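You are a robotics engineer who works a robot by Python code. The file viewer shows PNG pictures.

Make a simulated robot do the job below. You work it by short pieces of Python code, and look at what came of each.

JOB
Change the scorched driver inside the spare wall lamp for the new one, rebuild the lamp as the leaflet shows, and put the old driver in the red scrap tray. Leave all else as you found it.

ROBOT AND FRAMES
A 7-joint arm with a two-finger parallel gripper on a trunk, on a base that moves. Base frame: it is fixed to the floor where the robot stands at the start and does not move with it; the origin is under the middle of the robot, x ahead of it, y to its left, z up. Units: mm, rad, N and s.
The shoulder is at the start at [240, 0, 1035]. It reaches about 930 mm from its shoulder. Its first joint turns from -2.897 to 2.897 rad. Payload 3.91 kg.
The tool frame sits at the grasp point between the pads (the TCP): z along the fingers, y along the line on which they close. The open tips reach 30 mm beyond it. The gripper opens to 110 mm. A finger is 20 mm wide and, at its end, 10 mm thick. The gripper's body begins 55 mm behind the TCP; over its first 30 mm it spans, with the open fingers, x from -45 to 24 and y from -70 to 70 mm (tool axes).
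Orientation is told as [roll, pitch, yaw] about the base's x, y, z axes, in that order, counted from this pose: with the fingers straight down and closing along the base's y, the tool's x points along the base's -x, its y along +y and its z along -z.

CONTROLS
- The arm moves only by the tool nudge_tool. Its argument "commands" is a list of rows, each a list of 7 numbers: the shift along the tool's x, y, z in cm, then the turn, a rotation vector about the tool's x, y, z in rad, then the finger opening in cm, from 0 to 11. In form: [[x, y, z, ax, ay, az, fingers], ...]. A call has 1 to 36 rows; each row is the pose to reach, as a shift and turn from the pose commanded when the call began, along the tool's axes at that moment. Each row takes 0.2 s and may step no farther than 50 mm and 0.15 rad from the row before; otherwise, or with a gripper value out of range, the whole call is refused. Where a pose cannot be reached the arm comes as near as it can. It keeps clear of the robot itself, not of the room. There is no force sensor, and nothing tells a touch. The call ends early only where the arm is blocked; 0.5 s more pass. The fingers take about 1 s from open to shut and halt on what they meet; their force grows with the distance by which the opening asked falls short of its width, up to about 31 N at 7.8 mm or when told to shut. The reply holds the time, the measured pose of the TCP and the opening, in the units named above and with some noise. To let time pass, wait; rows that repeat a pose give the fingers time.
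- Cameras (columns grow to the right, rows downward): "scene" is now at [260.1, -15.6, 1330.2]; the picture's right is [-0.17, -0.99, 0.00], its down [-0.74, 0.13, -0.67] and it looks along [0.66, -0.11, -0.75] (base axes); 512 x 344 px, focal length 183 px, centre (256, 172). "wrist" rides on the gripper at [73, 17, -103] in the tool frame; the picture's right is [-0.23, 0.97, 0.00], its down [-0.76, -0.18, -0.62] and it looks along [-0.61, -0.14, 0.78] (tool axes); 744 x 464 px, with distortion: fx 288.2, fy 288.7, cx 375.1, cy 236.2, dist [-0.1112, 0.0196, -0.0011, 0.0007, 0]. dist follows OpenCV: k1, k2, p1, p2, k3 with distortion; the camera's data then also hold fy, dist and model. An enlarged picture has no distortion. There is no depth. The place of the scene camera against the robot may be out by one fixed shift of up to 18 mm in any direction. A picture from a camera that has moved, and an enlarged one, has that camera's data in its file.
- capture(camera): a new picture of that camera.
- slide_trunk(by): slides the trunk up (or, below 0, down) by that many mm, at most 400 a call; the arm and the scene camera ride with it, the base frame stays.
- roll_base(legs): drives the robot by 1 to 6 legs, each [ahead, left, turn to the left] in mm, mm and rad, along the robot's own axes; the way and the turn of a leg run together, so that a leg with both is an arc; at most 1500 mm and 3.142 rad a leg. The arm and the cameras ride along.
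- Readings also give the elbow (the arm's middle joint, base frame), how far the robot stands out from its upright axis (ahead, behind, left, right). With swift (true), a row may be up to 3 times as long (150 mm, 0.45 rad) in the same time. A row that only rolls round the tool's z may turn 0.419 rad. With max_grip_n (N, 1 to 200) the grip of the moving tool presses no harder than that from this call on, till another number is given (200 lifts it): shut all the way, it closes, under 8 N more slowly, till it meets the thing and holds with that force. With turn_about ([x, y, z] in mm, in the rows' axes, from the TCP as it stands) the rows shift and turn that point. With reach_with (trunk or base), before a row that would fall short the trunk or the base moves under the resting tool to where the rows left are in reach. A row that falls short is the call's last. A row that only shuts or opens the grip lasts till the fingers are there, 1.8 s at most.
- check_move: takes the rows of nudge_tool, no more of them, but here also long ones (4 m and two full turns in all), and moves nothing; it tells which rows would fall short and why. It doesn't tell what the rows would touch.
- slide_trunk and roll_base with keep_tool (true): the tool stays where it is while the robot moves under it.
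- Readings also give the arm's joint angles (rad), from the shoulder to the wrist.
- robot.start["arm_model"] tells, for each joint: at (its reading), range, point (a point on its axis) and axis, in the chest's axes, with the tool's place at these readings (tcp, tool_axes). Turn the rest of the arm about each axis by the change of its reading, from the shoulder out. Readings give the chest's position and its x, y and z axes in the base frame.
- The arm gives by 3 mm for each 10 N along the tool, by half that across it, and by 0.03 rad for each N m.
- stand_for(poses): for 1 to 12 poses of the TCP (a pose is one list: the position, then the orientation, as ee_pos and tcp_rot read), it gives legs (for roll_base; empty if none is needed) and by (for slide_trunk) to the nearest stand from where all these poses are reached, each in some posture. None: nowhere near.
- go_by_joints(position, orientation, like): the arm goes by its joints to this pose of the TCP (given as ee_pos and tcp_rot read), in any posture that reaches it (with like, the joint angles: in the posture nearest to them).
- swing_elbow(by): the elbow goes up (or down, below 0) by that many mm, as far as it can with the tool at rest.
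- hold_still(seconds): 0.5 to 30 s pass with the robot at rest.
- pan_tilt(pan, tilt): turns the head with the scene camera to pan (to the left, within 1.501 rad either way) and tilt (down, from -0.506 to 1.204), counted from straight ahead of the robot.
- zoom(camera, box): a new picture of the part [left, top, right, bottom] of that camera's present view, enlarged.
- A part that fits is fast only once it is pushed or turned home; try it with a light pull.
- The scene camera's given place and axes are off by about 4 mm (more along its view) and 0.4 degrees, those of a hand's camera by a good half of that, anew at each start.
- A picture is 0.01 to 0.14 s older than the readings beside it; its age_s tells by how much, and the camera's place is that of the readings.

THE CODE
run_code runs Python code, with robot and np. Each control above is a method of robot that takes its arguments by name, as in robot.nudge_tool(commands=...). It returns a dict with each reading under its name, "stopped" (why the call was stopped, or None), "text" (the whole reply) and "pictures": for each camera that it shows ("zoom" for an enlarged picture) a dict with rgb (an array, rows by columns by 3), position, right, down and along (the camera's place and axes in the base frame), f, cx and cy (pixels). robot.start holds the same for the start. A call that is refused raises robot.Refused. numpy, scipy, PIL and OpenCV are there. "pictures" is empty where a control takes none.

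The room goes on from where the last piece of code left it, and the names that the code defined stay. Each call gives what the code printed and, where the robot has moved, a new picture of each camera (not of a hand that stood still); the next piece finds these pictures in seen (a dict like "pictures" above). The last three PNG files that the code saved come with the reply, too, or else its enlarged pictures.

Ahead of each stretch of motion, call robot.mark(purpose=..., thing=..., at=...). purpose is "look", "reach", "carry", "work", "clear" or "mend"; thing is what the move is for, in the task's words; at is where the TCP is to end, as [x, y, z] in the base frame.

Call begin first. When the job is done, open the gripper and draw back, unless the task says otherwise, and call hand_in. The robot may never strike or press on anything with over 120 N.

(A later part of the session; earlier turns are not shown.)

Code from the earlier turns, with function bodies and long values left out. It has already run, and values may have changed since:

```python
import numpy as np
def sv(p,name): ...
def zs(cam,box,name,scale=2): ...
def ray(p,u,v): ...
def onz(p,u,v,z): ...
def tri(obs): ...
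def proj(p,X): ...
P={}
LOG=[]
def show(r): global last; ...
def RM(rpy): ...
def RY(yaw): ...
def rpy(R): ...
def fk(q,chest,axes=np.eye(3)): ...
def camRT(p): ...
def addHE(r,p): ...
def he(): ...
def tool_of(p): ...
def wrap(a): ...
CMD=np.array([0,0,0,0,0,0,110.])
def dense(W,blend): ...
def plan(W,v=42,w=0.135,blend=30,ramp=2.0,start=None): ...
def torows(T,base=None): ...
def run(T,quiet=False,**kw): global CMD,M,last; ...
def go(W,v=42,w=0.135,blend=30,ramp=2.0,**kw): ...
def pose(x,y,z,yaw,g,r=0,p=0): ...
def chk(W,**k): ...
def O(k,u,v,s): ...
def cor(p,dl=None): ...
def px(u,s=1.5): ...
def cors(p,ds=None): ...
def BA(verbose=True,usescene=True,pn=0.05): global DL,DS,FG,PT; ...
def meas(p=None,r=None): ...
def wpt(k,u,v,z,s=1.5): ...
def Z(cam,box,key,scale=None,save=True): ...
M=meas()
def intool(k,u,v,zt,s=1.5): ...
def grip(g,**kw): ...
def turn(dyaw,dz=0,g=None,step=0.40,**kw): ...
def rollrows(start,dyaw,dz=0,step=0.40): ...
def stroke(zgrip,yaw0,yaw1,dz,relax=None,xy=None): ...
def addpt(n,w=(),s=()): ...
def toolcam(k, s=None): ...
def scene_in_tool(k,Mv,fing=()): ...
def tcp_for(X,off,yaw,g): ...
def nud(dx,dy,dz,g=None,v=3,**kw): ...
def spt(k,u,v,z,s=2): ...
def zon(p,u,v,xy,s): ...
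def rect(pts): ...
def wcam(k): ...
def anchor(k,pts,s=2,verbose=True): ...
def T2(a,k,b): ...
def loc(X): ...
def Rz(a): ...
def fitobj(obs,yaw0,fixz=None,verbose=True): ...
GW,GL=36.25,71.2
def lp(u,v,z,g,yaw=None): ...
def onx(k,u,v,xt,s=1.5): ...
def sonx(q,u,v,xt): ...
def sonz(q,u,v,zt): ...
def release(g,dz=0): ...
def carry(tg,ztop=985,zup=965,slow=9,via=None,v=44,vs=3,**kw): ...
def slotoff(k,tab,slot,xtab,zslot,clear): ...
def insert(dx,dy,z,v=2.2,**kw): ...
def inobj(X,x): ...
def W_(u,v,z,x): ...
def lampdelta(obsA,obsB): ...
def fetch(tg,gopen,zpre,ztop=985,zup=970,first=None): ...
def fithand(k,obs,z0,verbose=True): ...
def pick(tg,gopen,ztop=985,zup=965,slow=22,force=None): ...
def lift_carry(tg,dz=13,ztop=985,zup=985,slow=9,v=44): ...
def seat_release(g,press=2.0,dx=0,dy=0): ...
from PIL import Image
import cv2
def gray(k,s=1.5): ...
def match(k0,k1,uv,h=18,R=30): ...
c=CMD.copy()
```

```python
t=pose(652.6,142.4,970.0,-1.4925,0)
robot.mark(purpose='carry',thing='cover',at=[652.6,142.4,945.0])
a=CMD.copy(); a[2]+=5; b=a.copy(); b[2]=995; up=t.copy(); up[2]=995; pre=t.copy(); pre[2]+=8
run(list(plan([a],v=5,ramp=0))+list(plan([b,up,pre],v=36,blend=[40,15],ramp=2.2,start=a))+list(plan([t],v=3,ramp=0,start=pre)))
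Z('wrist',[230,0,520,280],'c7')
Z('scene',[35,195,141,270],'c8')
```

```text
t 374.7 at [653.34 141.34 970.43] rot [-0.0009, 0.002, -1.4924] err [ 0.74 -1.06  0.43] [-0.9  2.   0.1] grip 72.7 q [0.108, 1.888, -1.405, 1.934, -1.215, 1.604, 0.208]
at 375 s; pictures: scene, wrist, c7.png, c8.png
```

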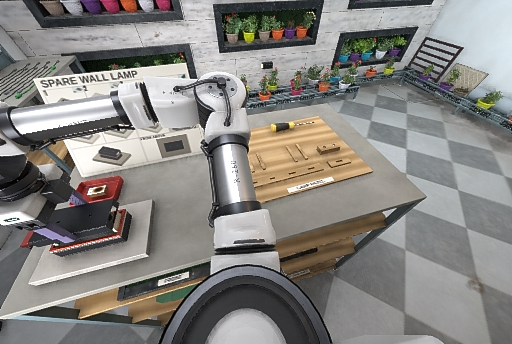

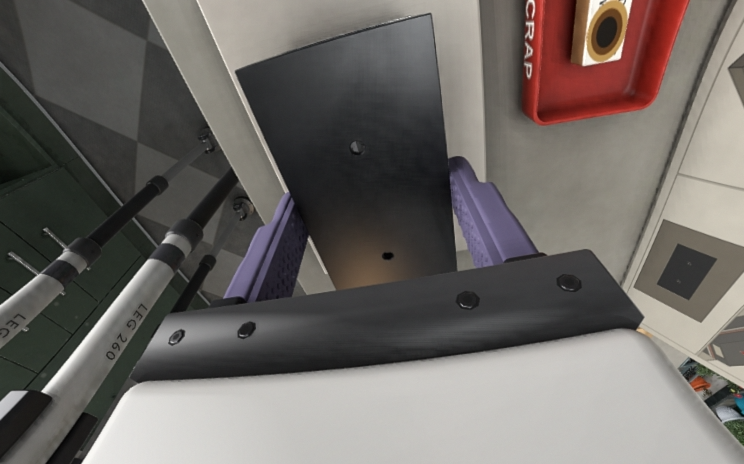

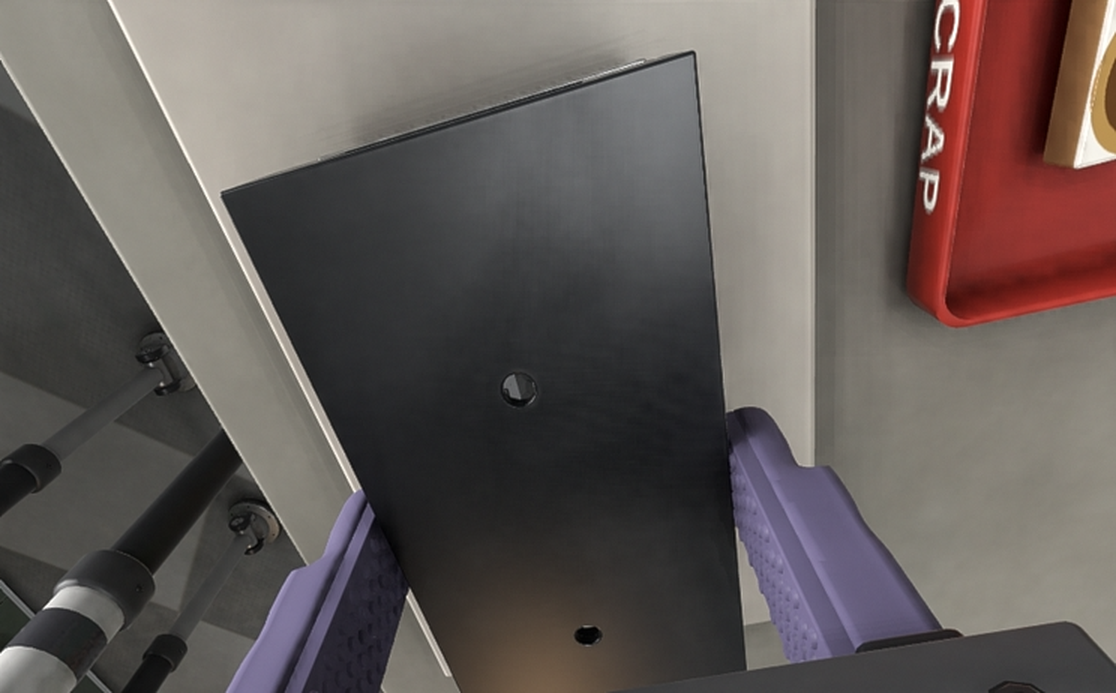

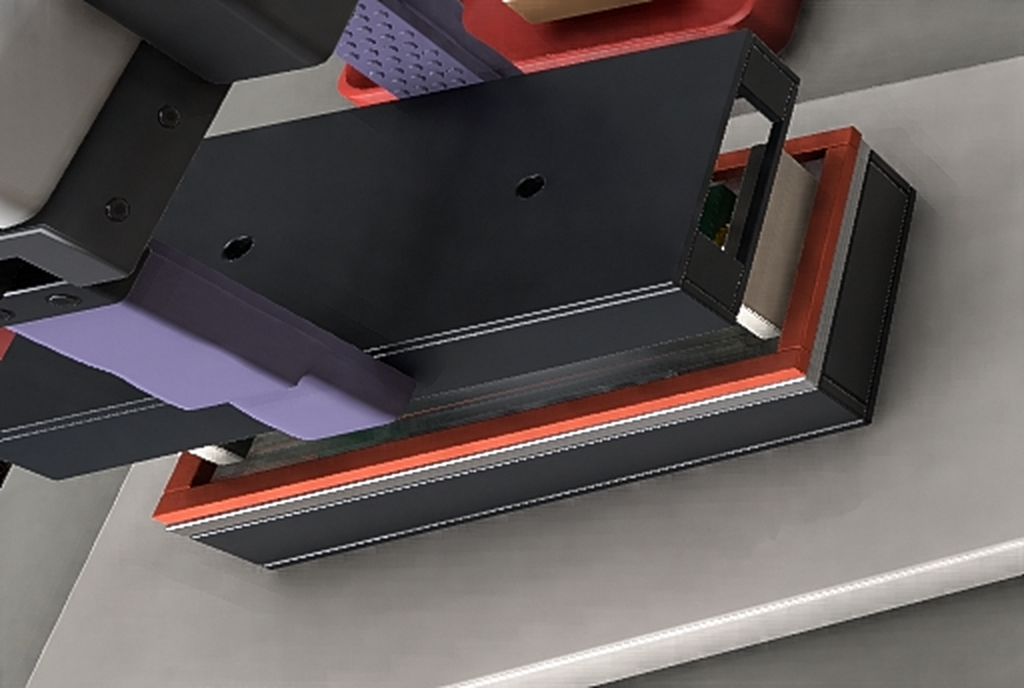

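```python
zt=M[2]-14.8
h=np.array([spt('c8',238,247,zt),spt('c8',529,186,zt)]); print(h,h.mean(0),np.arctan2(-(h[0]-h[1])[0],(h[0]-h[1])[1]),np.linalg.norm(h[0]-h[1]))
cb=np.array([spt('c8',*uv,zt-24) for uv in [(53,479),(735,319),(800,80)]]); gt=np.array([spt('c8',*uv,906.4) for uv in [(153,517),(799,367),(853,127)]])
print(cb,gt,cb-gt)
Z('wrist',[255,5,435,95],'c9')
```

```text
[[652.22 171.1  955.63]
 [657.34 109.58 955.63]] [654.78 140.34 955.63] 0.08314292836500932 61.736486855586925
[[612.67 208.3  931.63]
 [626.16  66.37 931.63]
 [695.85  71.88 931.63]] [[612.17 206.74 906.4 ]
 [624.23  64.51 906.4 ]
 [695.91  71.22 906.4 ]] [[ 0.49  1.55 25.23]
 [ 1.92  1.86 25.23]
 [-0.07  0.65 25.23]]
at 375 s; pictures: c9.png
```

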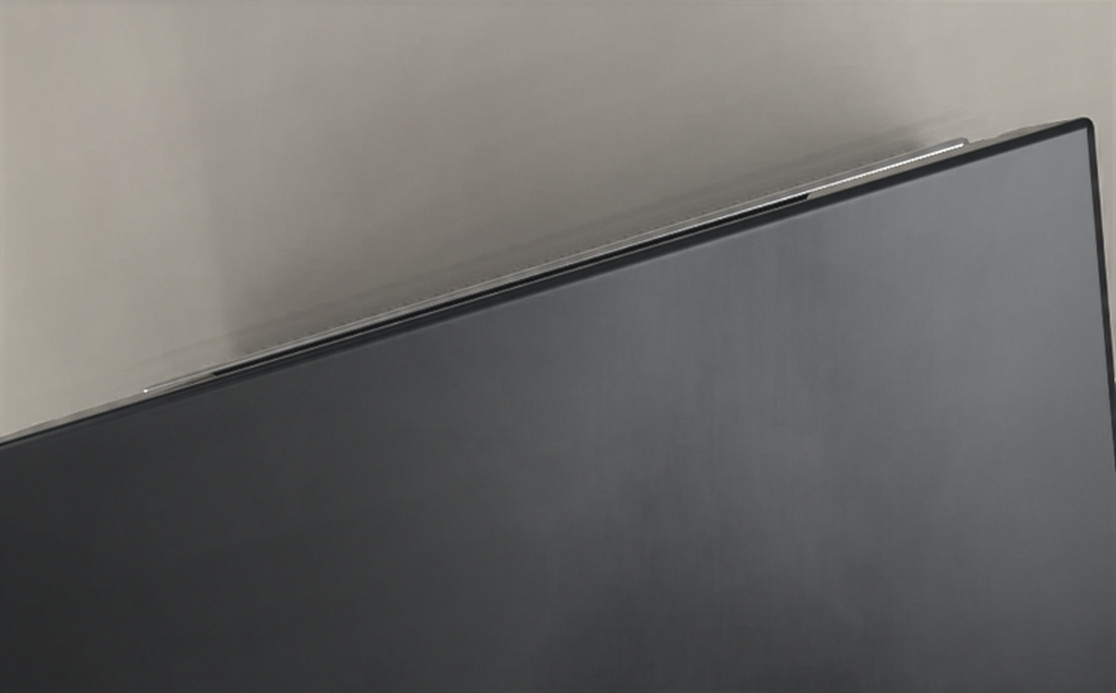

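```python
zr=P['c9']['M'][2]-902.2
pl=np.array([intool('c9',*uv,zr) for uv in [(146,390),(965,143)]]); print(pl,pl.mean(0))
print(intool('c9',1090,119,15.8),intool('c9',1085,128,14.8))
x=fithand('c7',[((222,195),(-GW,GL,0)),((694,54),(GW,GL,0)),((519,390),(0,31,0)),((588,635),(0,-31,0))],12)
print([ (Rz(x[3])@np.array([GL,a,0])+x[:3]).round(2) for a in (-GW,GW)])
# plate end in earlier pictures, against the posts
zr=P['g20']['M'][2]-902.2
print([intool('g20',*uv,zr).round(2) for uv in [(354,141),(668,49)]],[intool('g20',*uv,zr-26.2).round(2) for uv in [(547,320),(605,539)]])
```

```text
[[ 70.31 -36.56  68.23]
 [ 70.81  35.03  68.23]] [70.56 -0.76 68.23]
[70.88 36.63 15.8 ] [70.57 36.17 14.8 ]
in hand [-0.85  0.58 14.72] -0.006 res 0.18
[array([ 70.13, -36.09,  14.72]), array([70.56, 36.4 , 14.72])]
[array([ 72.37, -35.94,  70.77]), array([72.29, 35.67, 70.77])] [array([31.9 , -0.32, 44.57]), array([-30.23,  -0.02,  44.57])]
at 375 s; pictures: none, as the robot has not moved
```

```python
t=CMD.copy(); t[:3]+=RY(t[5])@np.array([-0.3,-0.8,0]); t[2]=947.3
go([t],v=4,ramp=0)
Z('wrist',[255,5,435,95],'c10')
Z('wrist',[337,132,379,162],'c11')
Z('scene',[35,195,141,270],'c12')
```

```text
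t 376.3 at [652.55 141.1  947.66] rot [0.0005, 0.0021, -1.4928] err [ 0.72 -0.94  0.36] [ 0.5  2.1 -0.3] grip 72.7 q [0.108, 1.864, -1.445, 1.958, -1.253, 1.571, 0.22]
at 376 s; pictures: scene, wrist, c10.png, c11.png, c12.png
```

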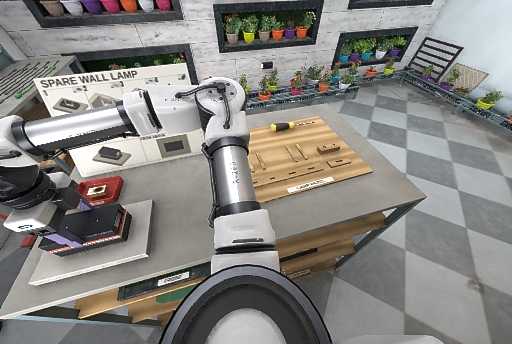

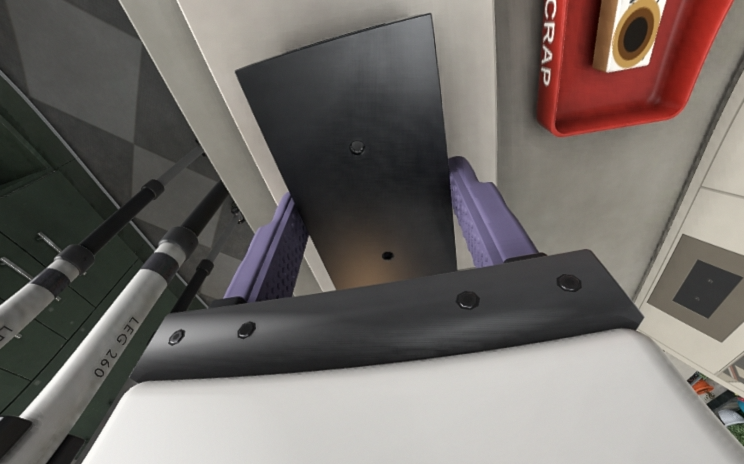

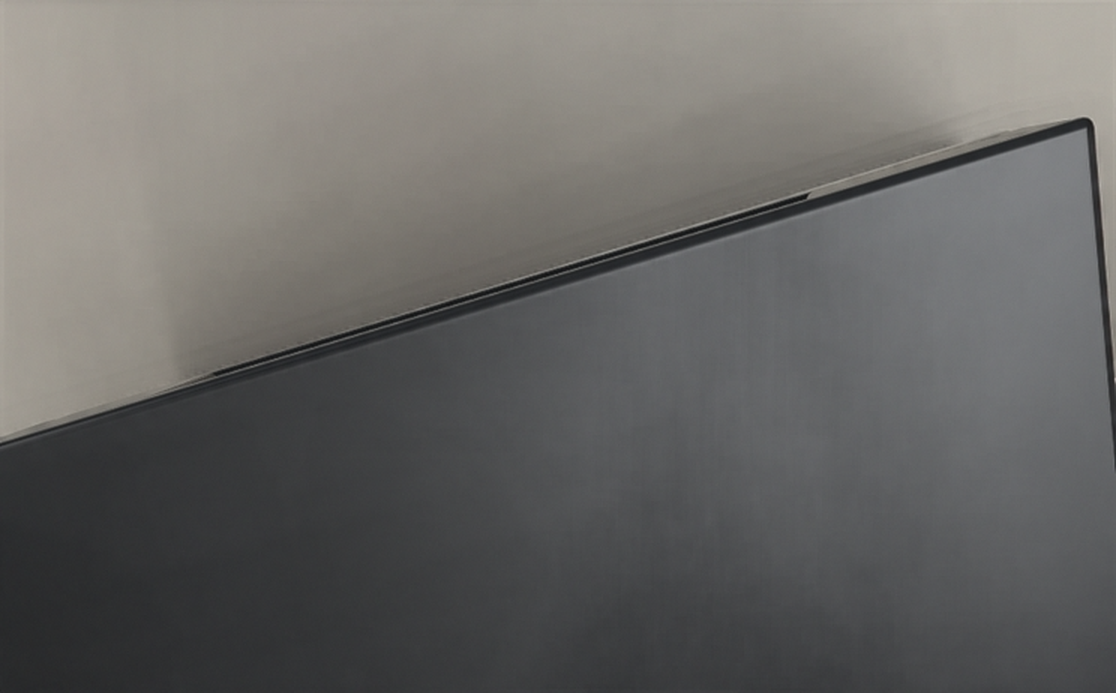

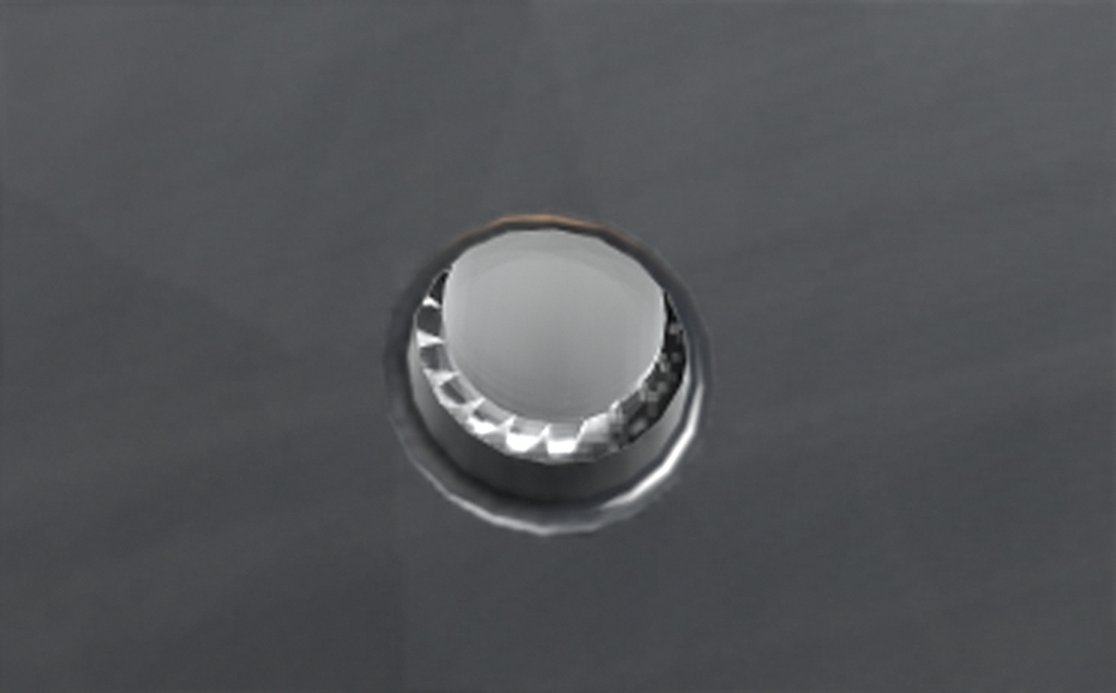

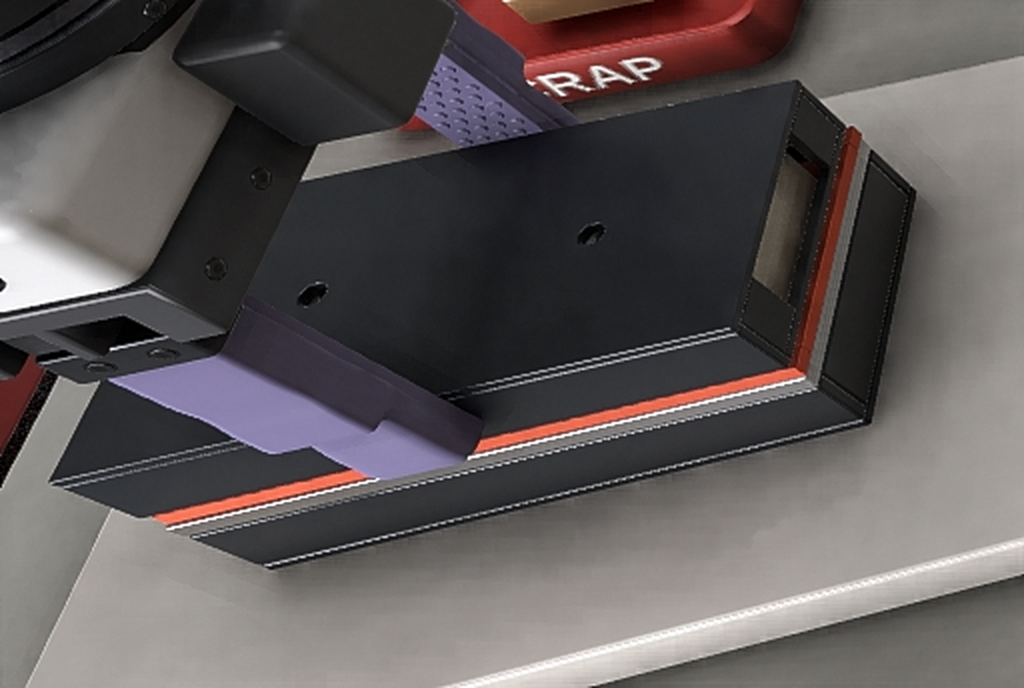

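```python
zr=P['c11']['M'][2]-928.4
print(intool('c11',551,375,14.75),[intool('c11',554,317,zr+d) for d in (0,0.6)])
print(intool('c11',387,375,14.75),intool('c11',715,375,14.75),intool('c11',444,317,zr+.6),intool('c11',665,317,zr+.6))
Z('wrist',[367,241,409,270],'c13')
```

```text
[30.09  0.43 14.75] [array([29.66,  0.15, 19.26]), array([29.44,  0.06, 19.86])]
[30.86 -2.9  14.75] [29.33  3.76 14.75] [29.98 -2.26 19.86] [28.91  2.4  19.86]
at 376 s; pictures: c13.png
```

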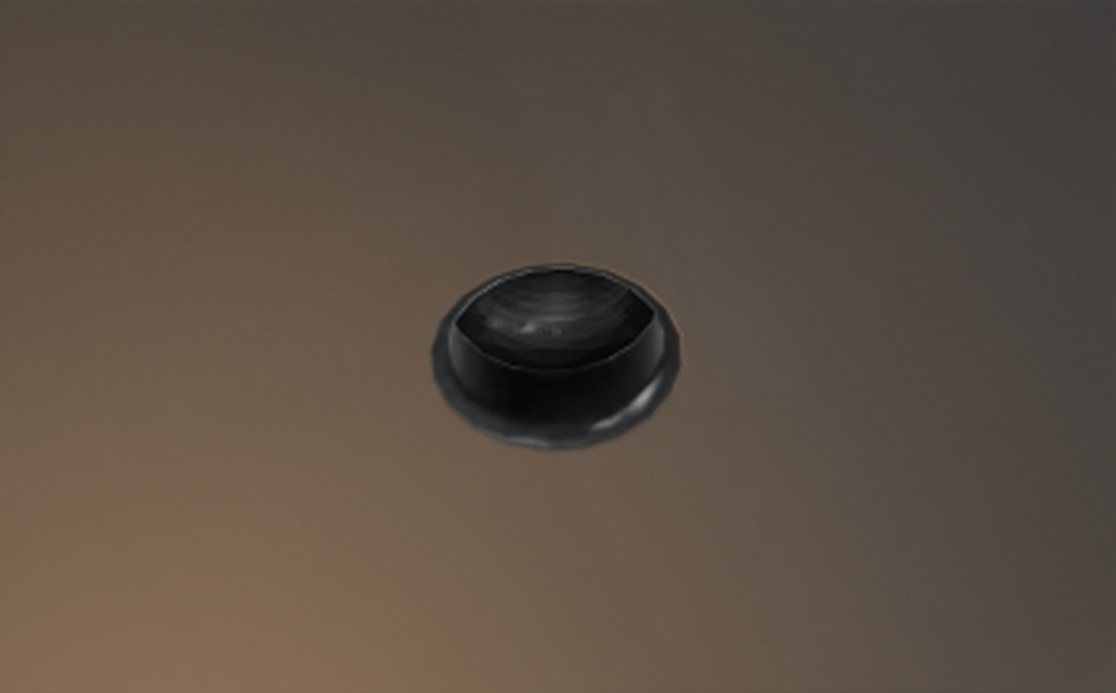

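```python
t=CMD.copy(); t[:3]+=RY(t[5])@np.array([-0.35,-0.2,0]); t[2]=944.3
go([t],v=1.5,ramp=0)
Z('wrist',[337,132,379,162],'c14')
Z('wrist',[367,241,409,270],'c15')
Z('scene',[35,195,141,270],'c16')
```

```text
t 377.1 at [652.4  140.95 945.86] rot [0.0005, 0.0021, -1.4941] err [ 0.75 -0.72  1.56] [ 0.5  2.1 -1.6] grip 72.7 q [0.11, 1.862, -1.447, 1.962, -1.255, 1.569, 0.222]
at 377 s; pictures: scene, wrist, c14.png, c15.png, c16.png
```

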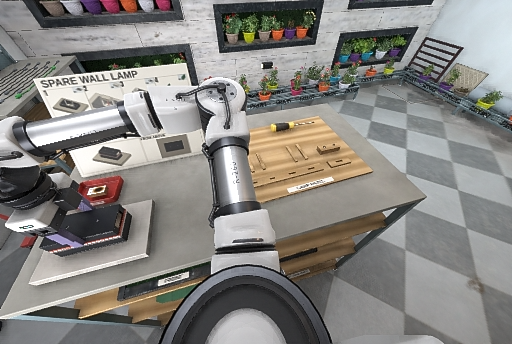

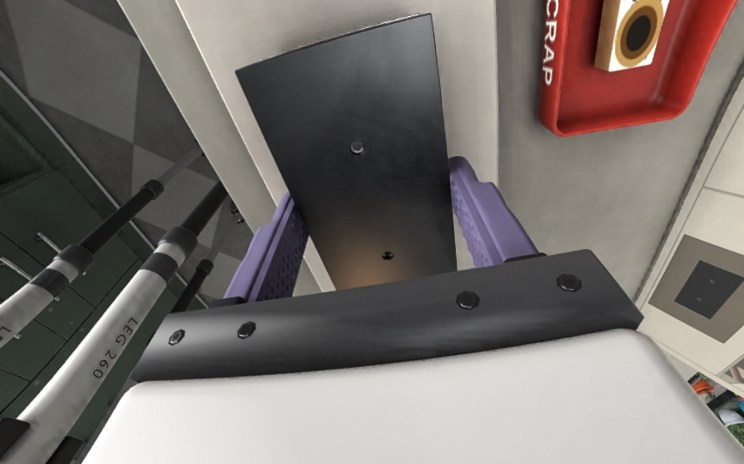

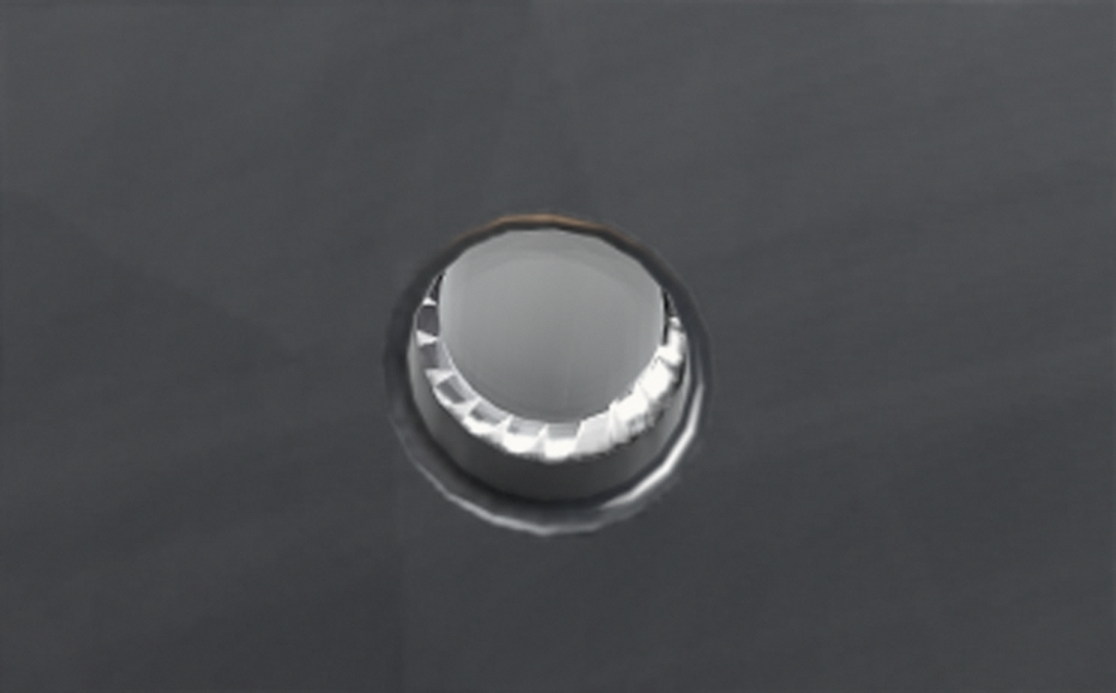

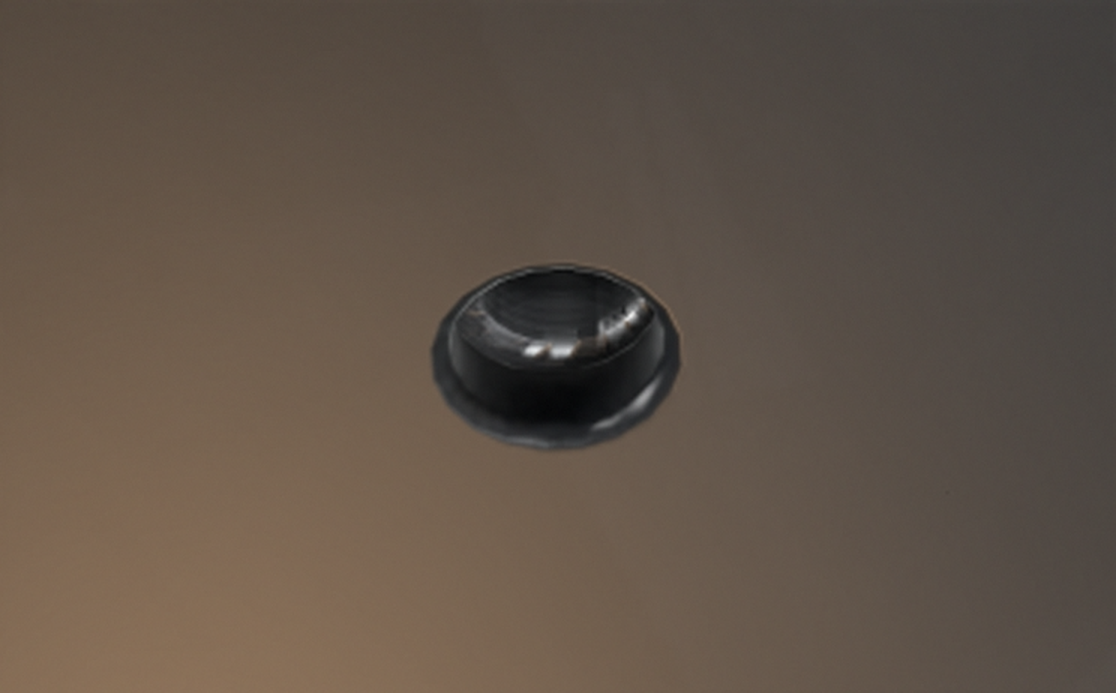

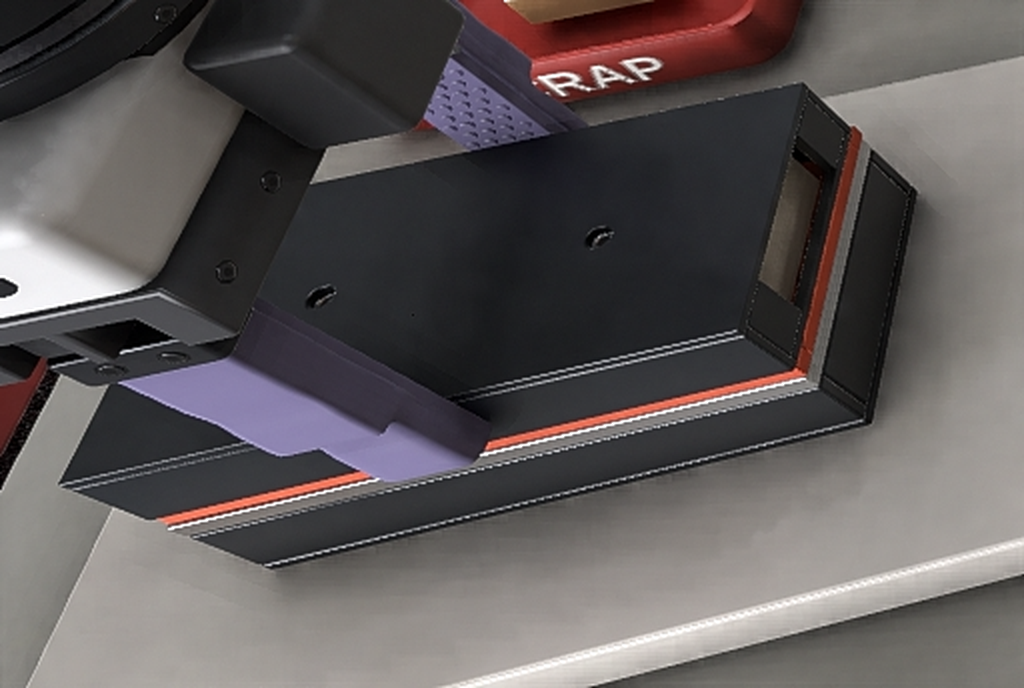

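```python
zr=P['c14']['M'][2]-928.4
print(intool('c14',551,375,14.75),[intool('c14',552,316,zr+d) for d in (0,0.6)])
print(intool('c15',556,356,14.75),[intool('c15',550,339,zr+d)+[2.4,0,0] for d in (0,0.6)])
robot.mark(purpose='clear',thing='cover',at=[651.7,141.7,975])
a=CMD.copy(); a[2]+=0.6; c=a.copy(); c[6]=84; r=run([c])
if r['grip_width']>82:
    t=CMD.copy(); t[2]=975; go([t],v=14,ramp=0)
Z('wrist',[335,105,405,250],'c17')
Z('scene',[35,195,141,270],'c18')
Z('scene',[308,138,350,166],'sc4')
```

```text
[30.09  0.43 14.75] [array([30.33,  0.37, 17.46]), array([30.12,  0.28, 18.06])]
[-32.2    0.76  14.75] [array([-31.58,   0.32,  17.46]), array([-32.12,   0.23,  18.06])]
t 378.1 at [652.96 140.54 945.01] rot [0.0014, 0.0018, -1.4925] err [ 1.3  -1.14  0.11] [1.4 1.8 0. ] grip 83.9 q [0.11, 1.861, -1.449, 1.963, -1.257, 1.567, 0.222]
t 379.1 at [651.68 140.3  975.54] rot [0.0005, 0.0023, -1.4918] err [ 0.03 -1.37  0.54] [0.5 2.3 0.7] grip 83.9 q [0.112, 1.897, -1.396, 1.932, -1.204, 1.609, 0.208]
at 379 s; pictures: scene, wrist, c17.png, c18.png, sc4.png
```

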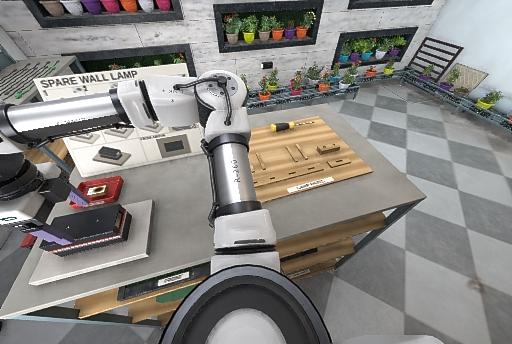

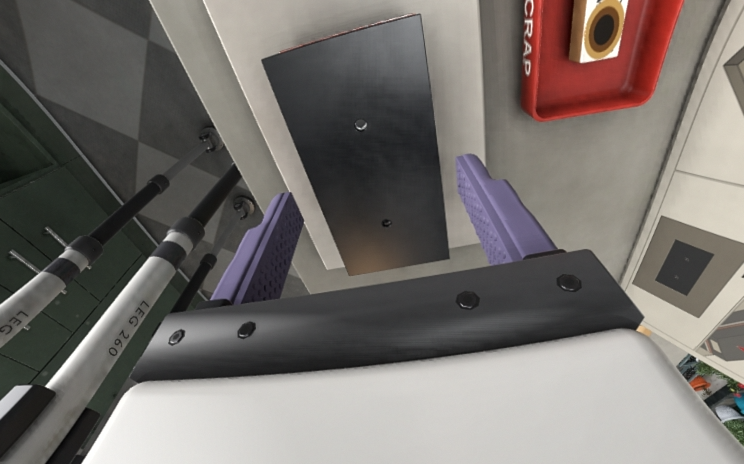

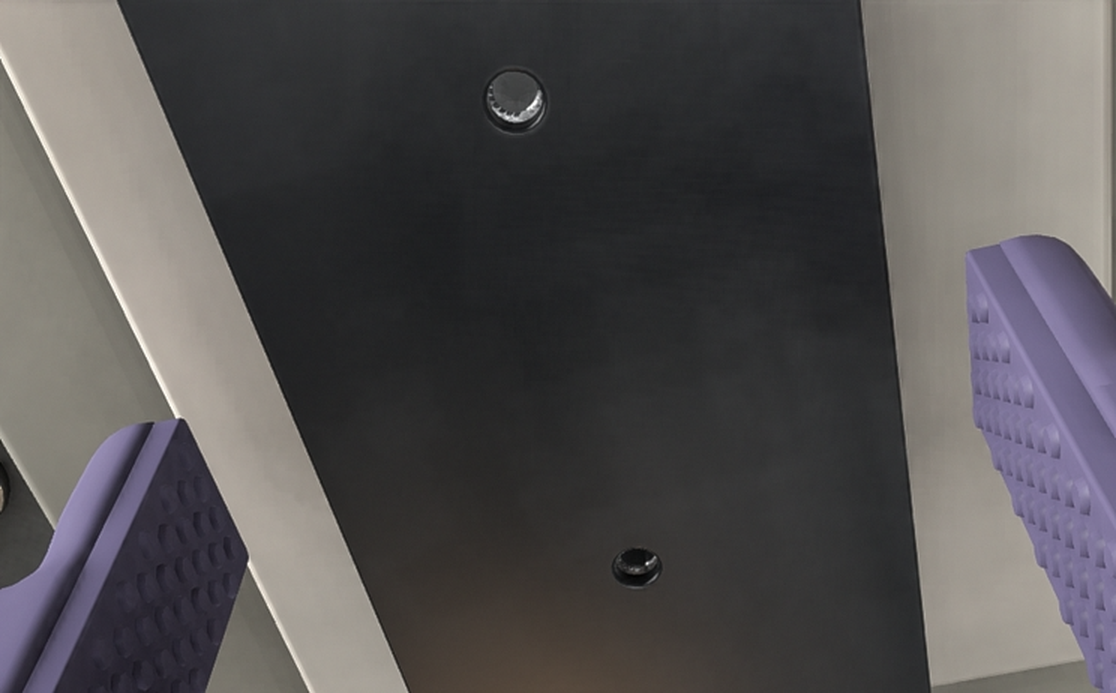

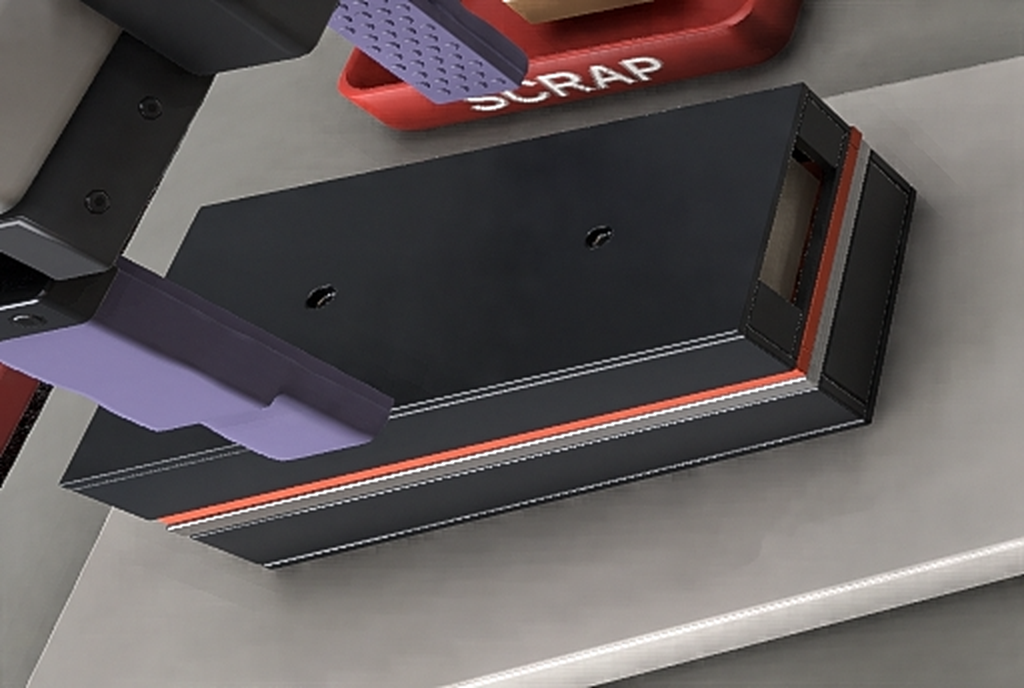

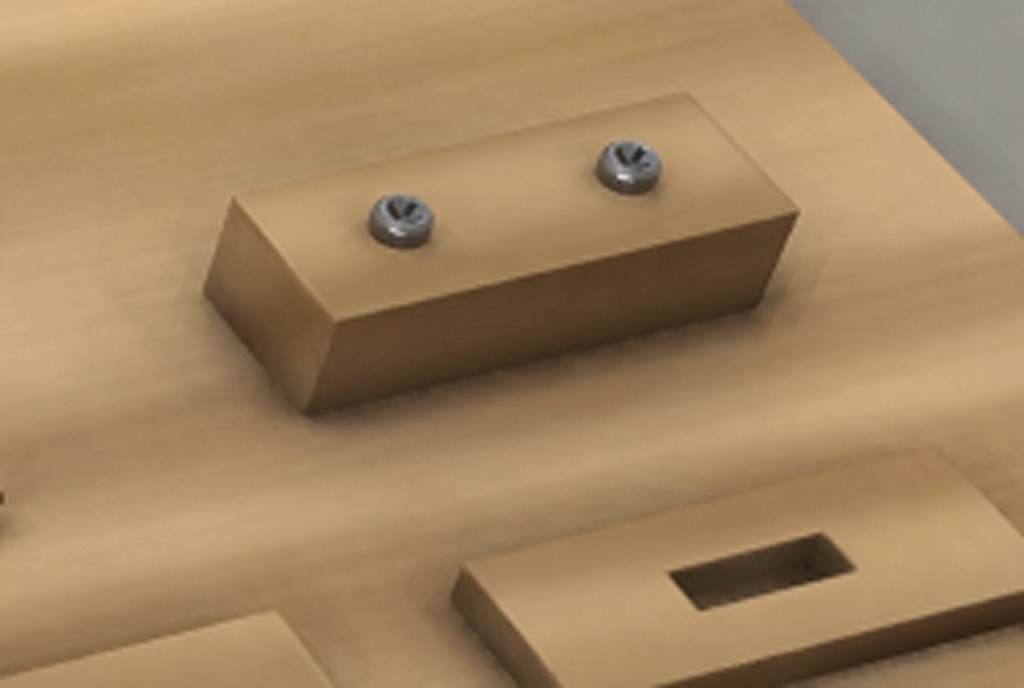

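```python
print([wpt('c17',*uv,930.9).round(2) for uv in [(516,101),(637,567)]])
for t_,c,m,g,q in LOG:
    if t_<140: print(t_,c.round(2).tolist(),m.round(3)[[0,1,2,5]].tolist(),g,q[-1])
for k in ['wc1','wc2','wc3','w5','w6','w7','w8','w9','w10']: print(k,P[k].get('M'),P[k]['f'])
ims=[Image.fromarray(P[k]['rgb']) for k in ['w8','w9','w10','wc1','wc2','wc3']]
S=Image.new('RGB',(744*2,462*3))
for i,im in enumerate(ims): S.paste(im,((i%2)*744,(i//2)*462))
S.save('refs.png')
```

```text
[array([650.06, 170.79, 930.9 ]), array([655.25, 108.82, 930.9 ])]
9.5 [655.0, 135.0, 1030.0, 0.0, 0.0, -1.49, 40.0] [656.94, 133.19, 1028.544, -1.492] 40.0 0.164
14.3 [654.5, 111.0, 980.0, 0.0, 0.0, -4.05, 22.0] [654.756, 108.537, 979.352, -4.047] 22.0 2.717
15.5 [654.79, 112.14, 961.47, 0.0, 0.0, -4.05, 16.0] [654.872, 112.139, 961.562, -4.05] 15.9 2.728
16.4 [655.09, 110.84, 961.17, 0.0, 0.0, -4.05, 0.0] [655.043, 110.205, 961.643, -4.05] 8.1 2.726
17.4 [655.09, 110.84, 961.17, 0.0, 0.0, -3.25, 0.0] [655.265, 110.557, 961.157, -3.253] 8.1 1.967
20.4 [655.09, 110.84, 962.17, 0.0, 0.0, 1.4, 0.0] [655.687, 110.41, 962.321, 1.402] 7.6 -2.651
20.7 [655.09, 110.84, 964.67, 0.0, 0.0, 1.4, 0.0] [655.589, 110.346, 962.382, 1.409] 7.8 -2.656
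29.1 [655.3, 110.6, 965.0, 0.0, 0.0, 1.45, 0.0] [654.874, 109.038, 962.567, 1.45] 7.8 -2.69
37.4 [655.3, 110.3, 965.7, 0.0, 0.0, 1.5, 0.0] [655.248, 108.945, 963.833, 1.505] 7.8 -2.749
45.9 [655.3, 110.3, 966.45, 0.0, 0.0, 1.5, 0.0] [655.589, 109.432, 963.846, 1.503] 8.0 -2.754
54.5 [655.3, 110.3, 967.2, 0.0, 0.0, 1.5, 0.0] [655.634, 108.54, 964.857, 1.502] 8.0 -2.744
62.8 [655.4, 109.5, 967.95, 0.0, 0.0, 1.5, 0.0] [655.662, 109.041, 966.936, 1.502] 7.8 -2.754
63.4 [655.4, 109.5, 971.95, 0.0, 0.0, 1.5, 0.0] [656.182, 109.244, 971.921, 1.501] 7.8 -2.752
64.5 [655.4, 109.5, 985.0, 0.0, 0.0, 1.5, 0.0] [656.437, 109.519, 985.447, 1.499] 7.8 -2.754
68.1 [740.0, -340.0, 1050.0, 0.0, 0.0, -0.3, 0.0] [739.605, -341.192, 1049.724, -0.303] 7.8 -2.145
70.8 [857.54, -555.43, 923.01, 0.0, 0.0, -0.62, 0.0] [858.545, -556.683, 922.788, -0.62] 7.8 -2.449
71.4 [857.54, -555.43, 918.21, 0.0, 0.0, -0.62, 0.0] [858.368, -555.857, 917.877, -0.616] 7.8 -2.447
71.9 [856.52, -554.27, 917.71, 0.0, 0.0, -0.62, 0.0] [856.062, -555.585, 917.695, -0.62] 7.8 -2.442
73.2 [856.78, -553.9, 910.11, 0.0, 0.0, -0.62, 0.0] [856.713, -554.582, 908.812, -0.62] 7.8 -2.438
74.0 [856.78, -553.9, 910.11, 0.0, 0.0, -0.62, 18.0] [856.709, -554.569, 908.892, -0.62] 17.8 -2.438
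79.7 [650.0, 171.3, 972.0, 0.0, 0.0, -4.05, 18.0] [650.422, 170.073, 972.013, -4.053] 17.8 2.747
84.9 [649.9, 171.15, 962.1, 0.0, 0.0, 1.62, 0.0] [649.607, 170.319, 963.033, 1.619] 7.9 -2.845
93.5 [649.8, 170.9, 962.7, 0.0, 0.0, 1.62, 0.0] [649.961, 170.82, 963.481, 1.623] 7.9 -2.857
101.9 [649.8, 170.9, 963.5, 0.0, 0.0, 1.62, 0.0] [649.182, 169.97, 963.702, 1.622] 7.7 -2.854
110.3 [649.8, 170.9, 964.3, 0.0, 0.0, 1.62, 0.0] [649.001, 170.43, 964.84, 1.623] 7.7 -2.855
118.5 [649.8, 170.9, 965.1, 0.0, 0.0, 1.62, 0.0] [648.853, 169.965, 965.4, 1.622] 7.7 -2.85
126.4 [649.8, 170.9, 967.1, 0.0, 0.0, 1.0, 0.0] [649.586, 170.826, 966.409, 0.999] 7.6 -2.246
127.0 [649.8, 170.9, 971.1, 0.0, 0.0, 1.0, 0.0] [651.291, 170.72, 971.37, 0.996] 7.6 -2.244
131.8 [862.64, -594.55, 919.3, 0.0, 0.0, -0.62, 0.0] [863.717, -595.756, 919.115, -0.619] 7.6 -2.562
132.3 [863.01, -593.9, 917.3, 0.0, 0.0, -0.62, 0.0] [862.937, -594.303, 916.841, -0.619] 7.6 -2.559
133.5 [862.83, -594.14, 909.9, 0.0, 0.0, -0.62, 0.0] [863.605, -593.588, 909.791, -0.618] 7.6 -2.557
134.5 [862.83, -594.14, 909.9, 0.0, 0.0, -0.62, 18.0] [863.648, -593.592, 909.669, -0.618] 17.8 -2.557
139.0 [653.49, 138.71, 990.0, 0.0, 0.0, -1.5, 92.0] [653.845, 138.615, 988.69, -1.497] 92.1 0.204
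wc1 [ 739.61 -341.19 1049.72    0.     -0.     -0.3 ] 3668.9
wc2 [ 863.72 -595.76  919.11   -0.     -0.     -0.62] 2390.5
wc3 [ 863.6  -593.59  909.79    0.     -0.     -0.62] 2390.5
w5 None 414.7
w6 None 1275.2
w7 None 1171.8
w8 [654.87 112.14 961.56  -0.    -0.    -4.05] 1673.4
w9 [650.42 170.07 972.01   0.     0.    -4.05] 1673.4
w10 [653.85 138.61 988.69   0.     0.    -1.5 ] 465.3
at 379 s; pictures: refs.png
```

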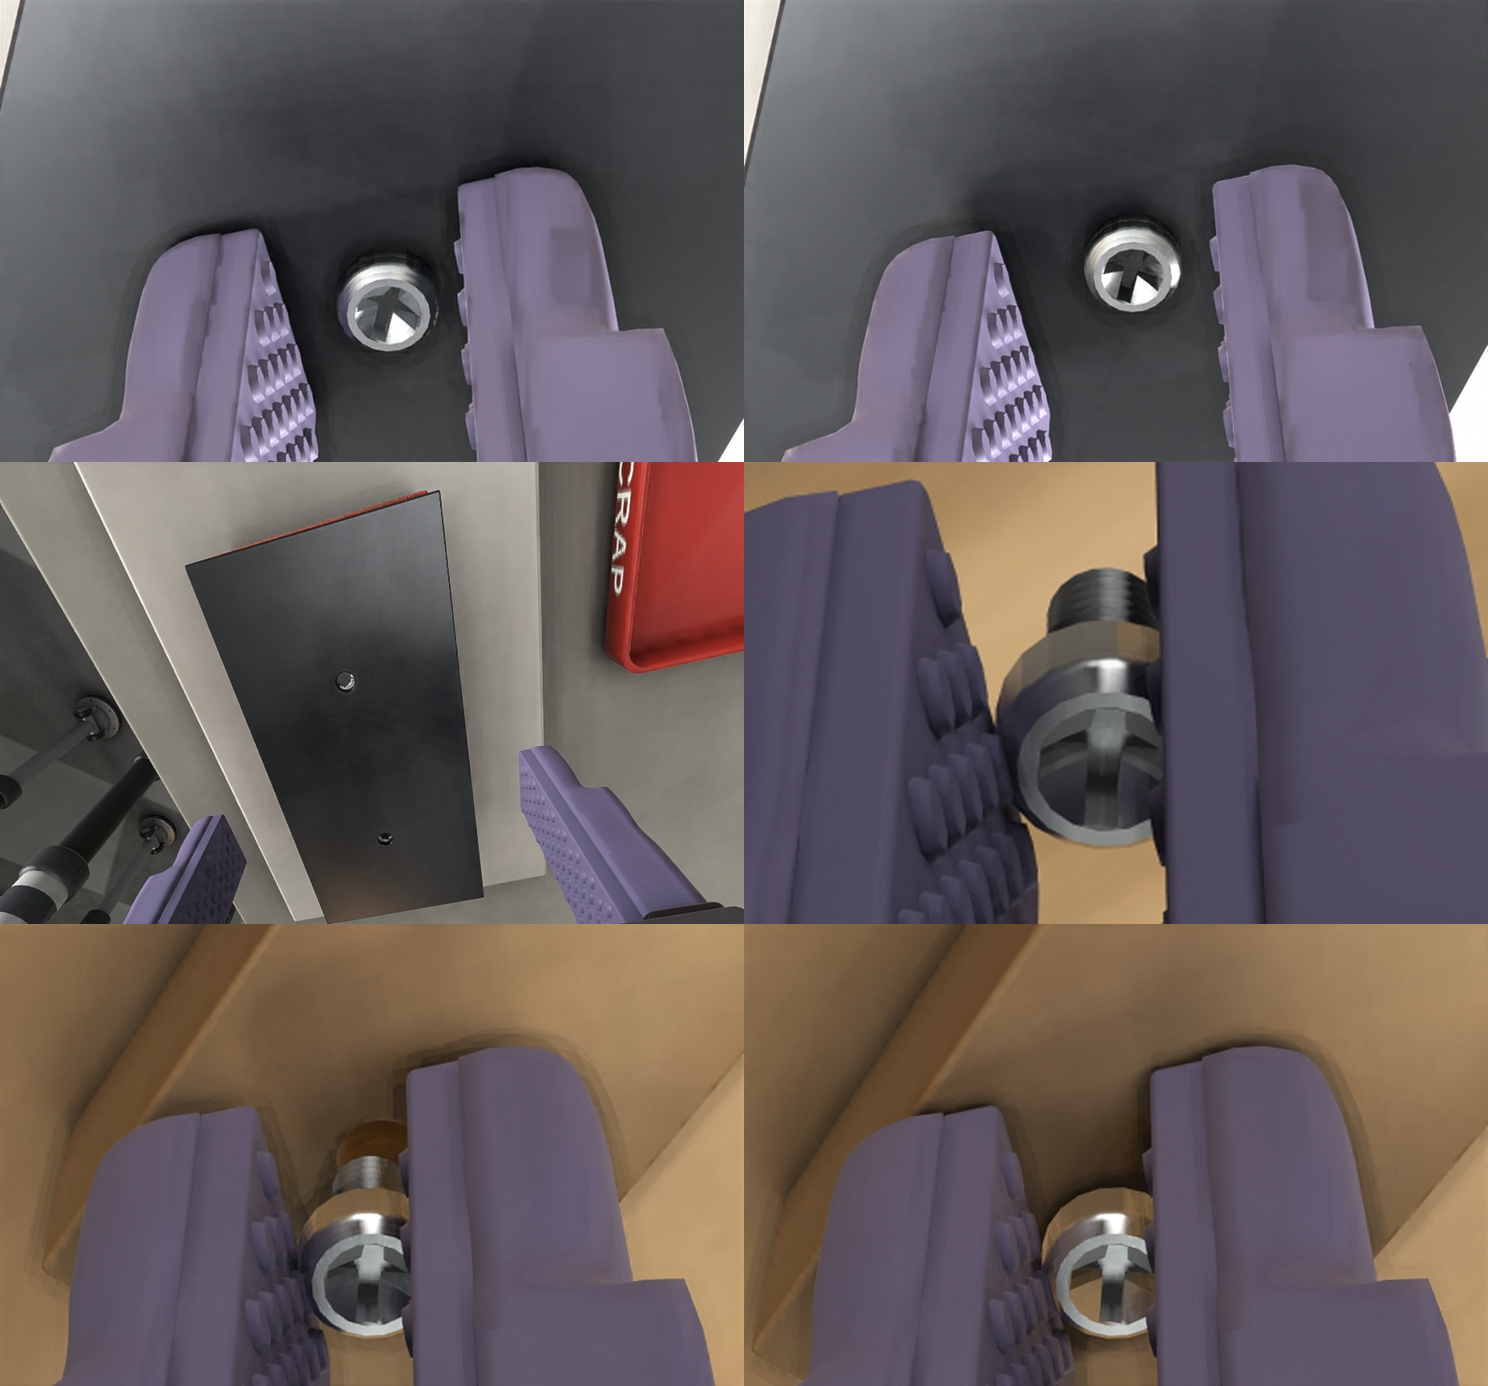

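```python
t=pose(857.8,-555.0,914.5,-0.62,17)
robot.mark(purpose='reach',thing='first screw',at=[857.8,-555.0,909.5])
b=CMD.copy(); b[2]=988; up=t.copy(); up[2]=975; pre=t.copy(); pre[2]+=18
run(list(plan([b,up,pre],v=44,blend=[12,35],ramp=2.2))+list(plan([t],v=7,ramp=0,start=pre)))
Z('wrist',[340,155,410,210],'x1')
```

```text
t 384.0 at [ 857.84 -555.51  913.84] rot [0.0014, -0.0018, -0.6197] err [ 0.04 -0.51 -0.66] [ 1.4 -1.8  0.3] grip 17.9 q [1.339, 1.7, -1.492, 1.408, -1.456, 1.667, -2.442]
at 384 s; pictures: scene, wrist, x1.png
```

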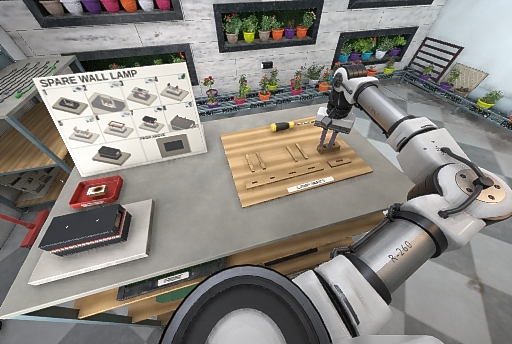

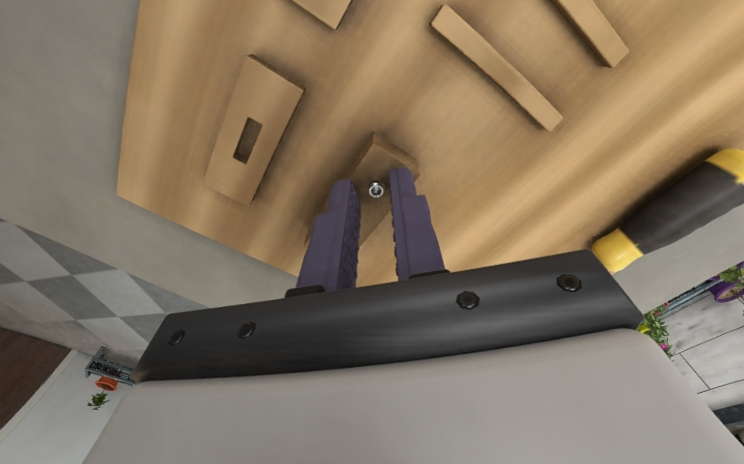

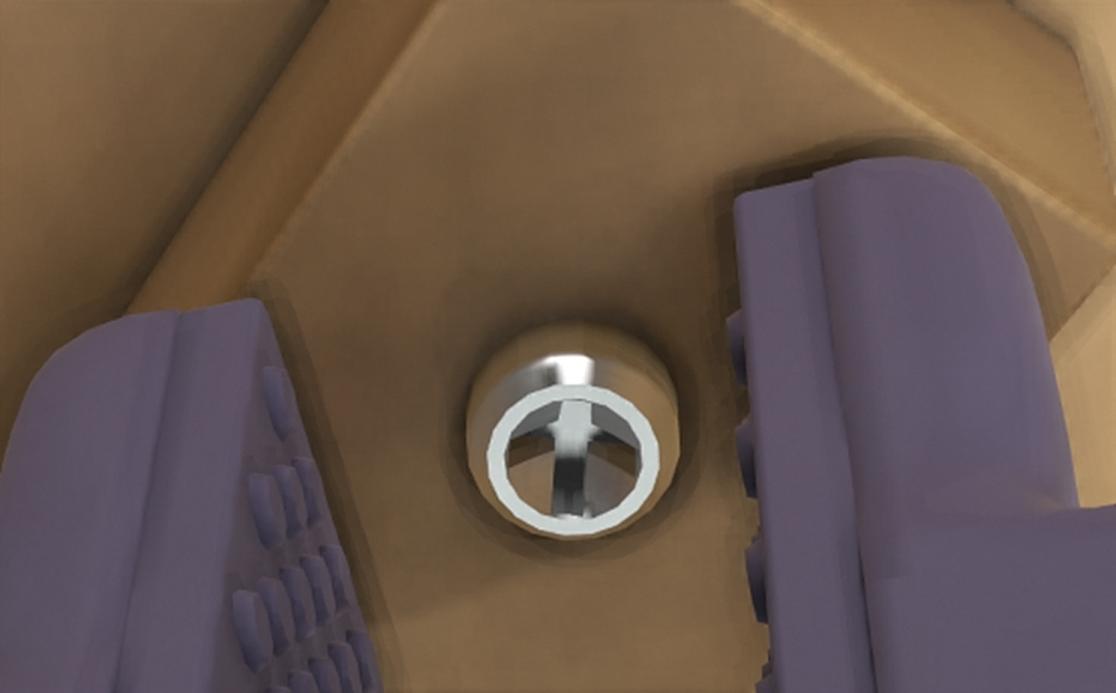

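```python
def ring(k,box=None,thr=None):
    """ellipse on the bright flat ring of the head -> centre (scaled px), width"""
    im=P[k]['rgb'].astype(float); g=cv2.resize(im.mean(2),None,fx=1.5,fy=1.5,interpolation=cv2.INTER_CUBIC)
    return g
for zt in (30.5,31.2,32):
    a=intool('x1',573,460,zt); w=np.linalg.norm(intool('x1',486,460,zt)-intool('x1',660,460,zt)); print(zt,a,w)
for zt in (26,26.6,27.2):
    print('wc3',intool('wc3',(1114-744)*1.5,(1286-924)*1.5,zt),np.linalg.norm(intool('wc3',(1057-744)*1.5,543,zt)-intool('wc3',(1114-744)*1.5,543,zt))*2)
print('w8',intool('w8',389*1.5,313*1.5,961.56-935),np.linalg.norm(intool('w8',347*1.5,313*1.5,26.56)-intool('w8',430*1.5,313*1.5,26.56)))
```

```text
30.5 [-0.46  1.44 30.5 ] 7.275949035656543
31.2 [-0.85  1.35 31.2 ] 7.314568298173659
32 [-1.3   1.25 32.  ] 7.35870459819322
wc3 [-1.58  0.42 26.  ] 7.021981316088605
wc3 [-1.93  0.34 26.6 ] 7.05505668774917
wc3 [-2.28  0.25 27.2 ] 7.088132059409721
w8 [ 1.19  1.35 26.56] 7.2348753883231645
at 384 s; pictures: none, as the robot has not moved
```

```python
t=CMD.copy(); t[:3]+=RY(t[5])@np.array([-0.7,0.7,0]); t[2]=909.5; c=t.copy(); c[6]=0
run(list(plan([t],v=2.5,ramp=0))+[t,c])
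Z('wrist',[340,155,410,210],'x2')
```

```text
t 385.5 at [ 859.08 -556.17  910.07] rot [0.0018, -0.0042, -0.6204] err [ 0.31 -1.34  0.57] [ 1.8 -4.2 -0.4] grip 7.7 q [1.337, 1.695, -1.497, 1.407, -1.461, 1.66, -2.442]
at 386 s; pictures: scene, wrist, x2.png
```

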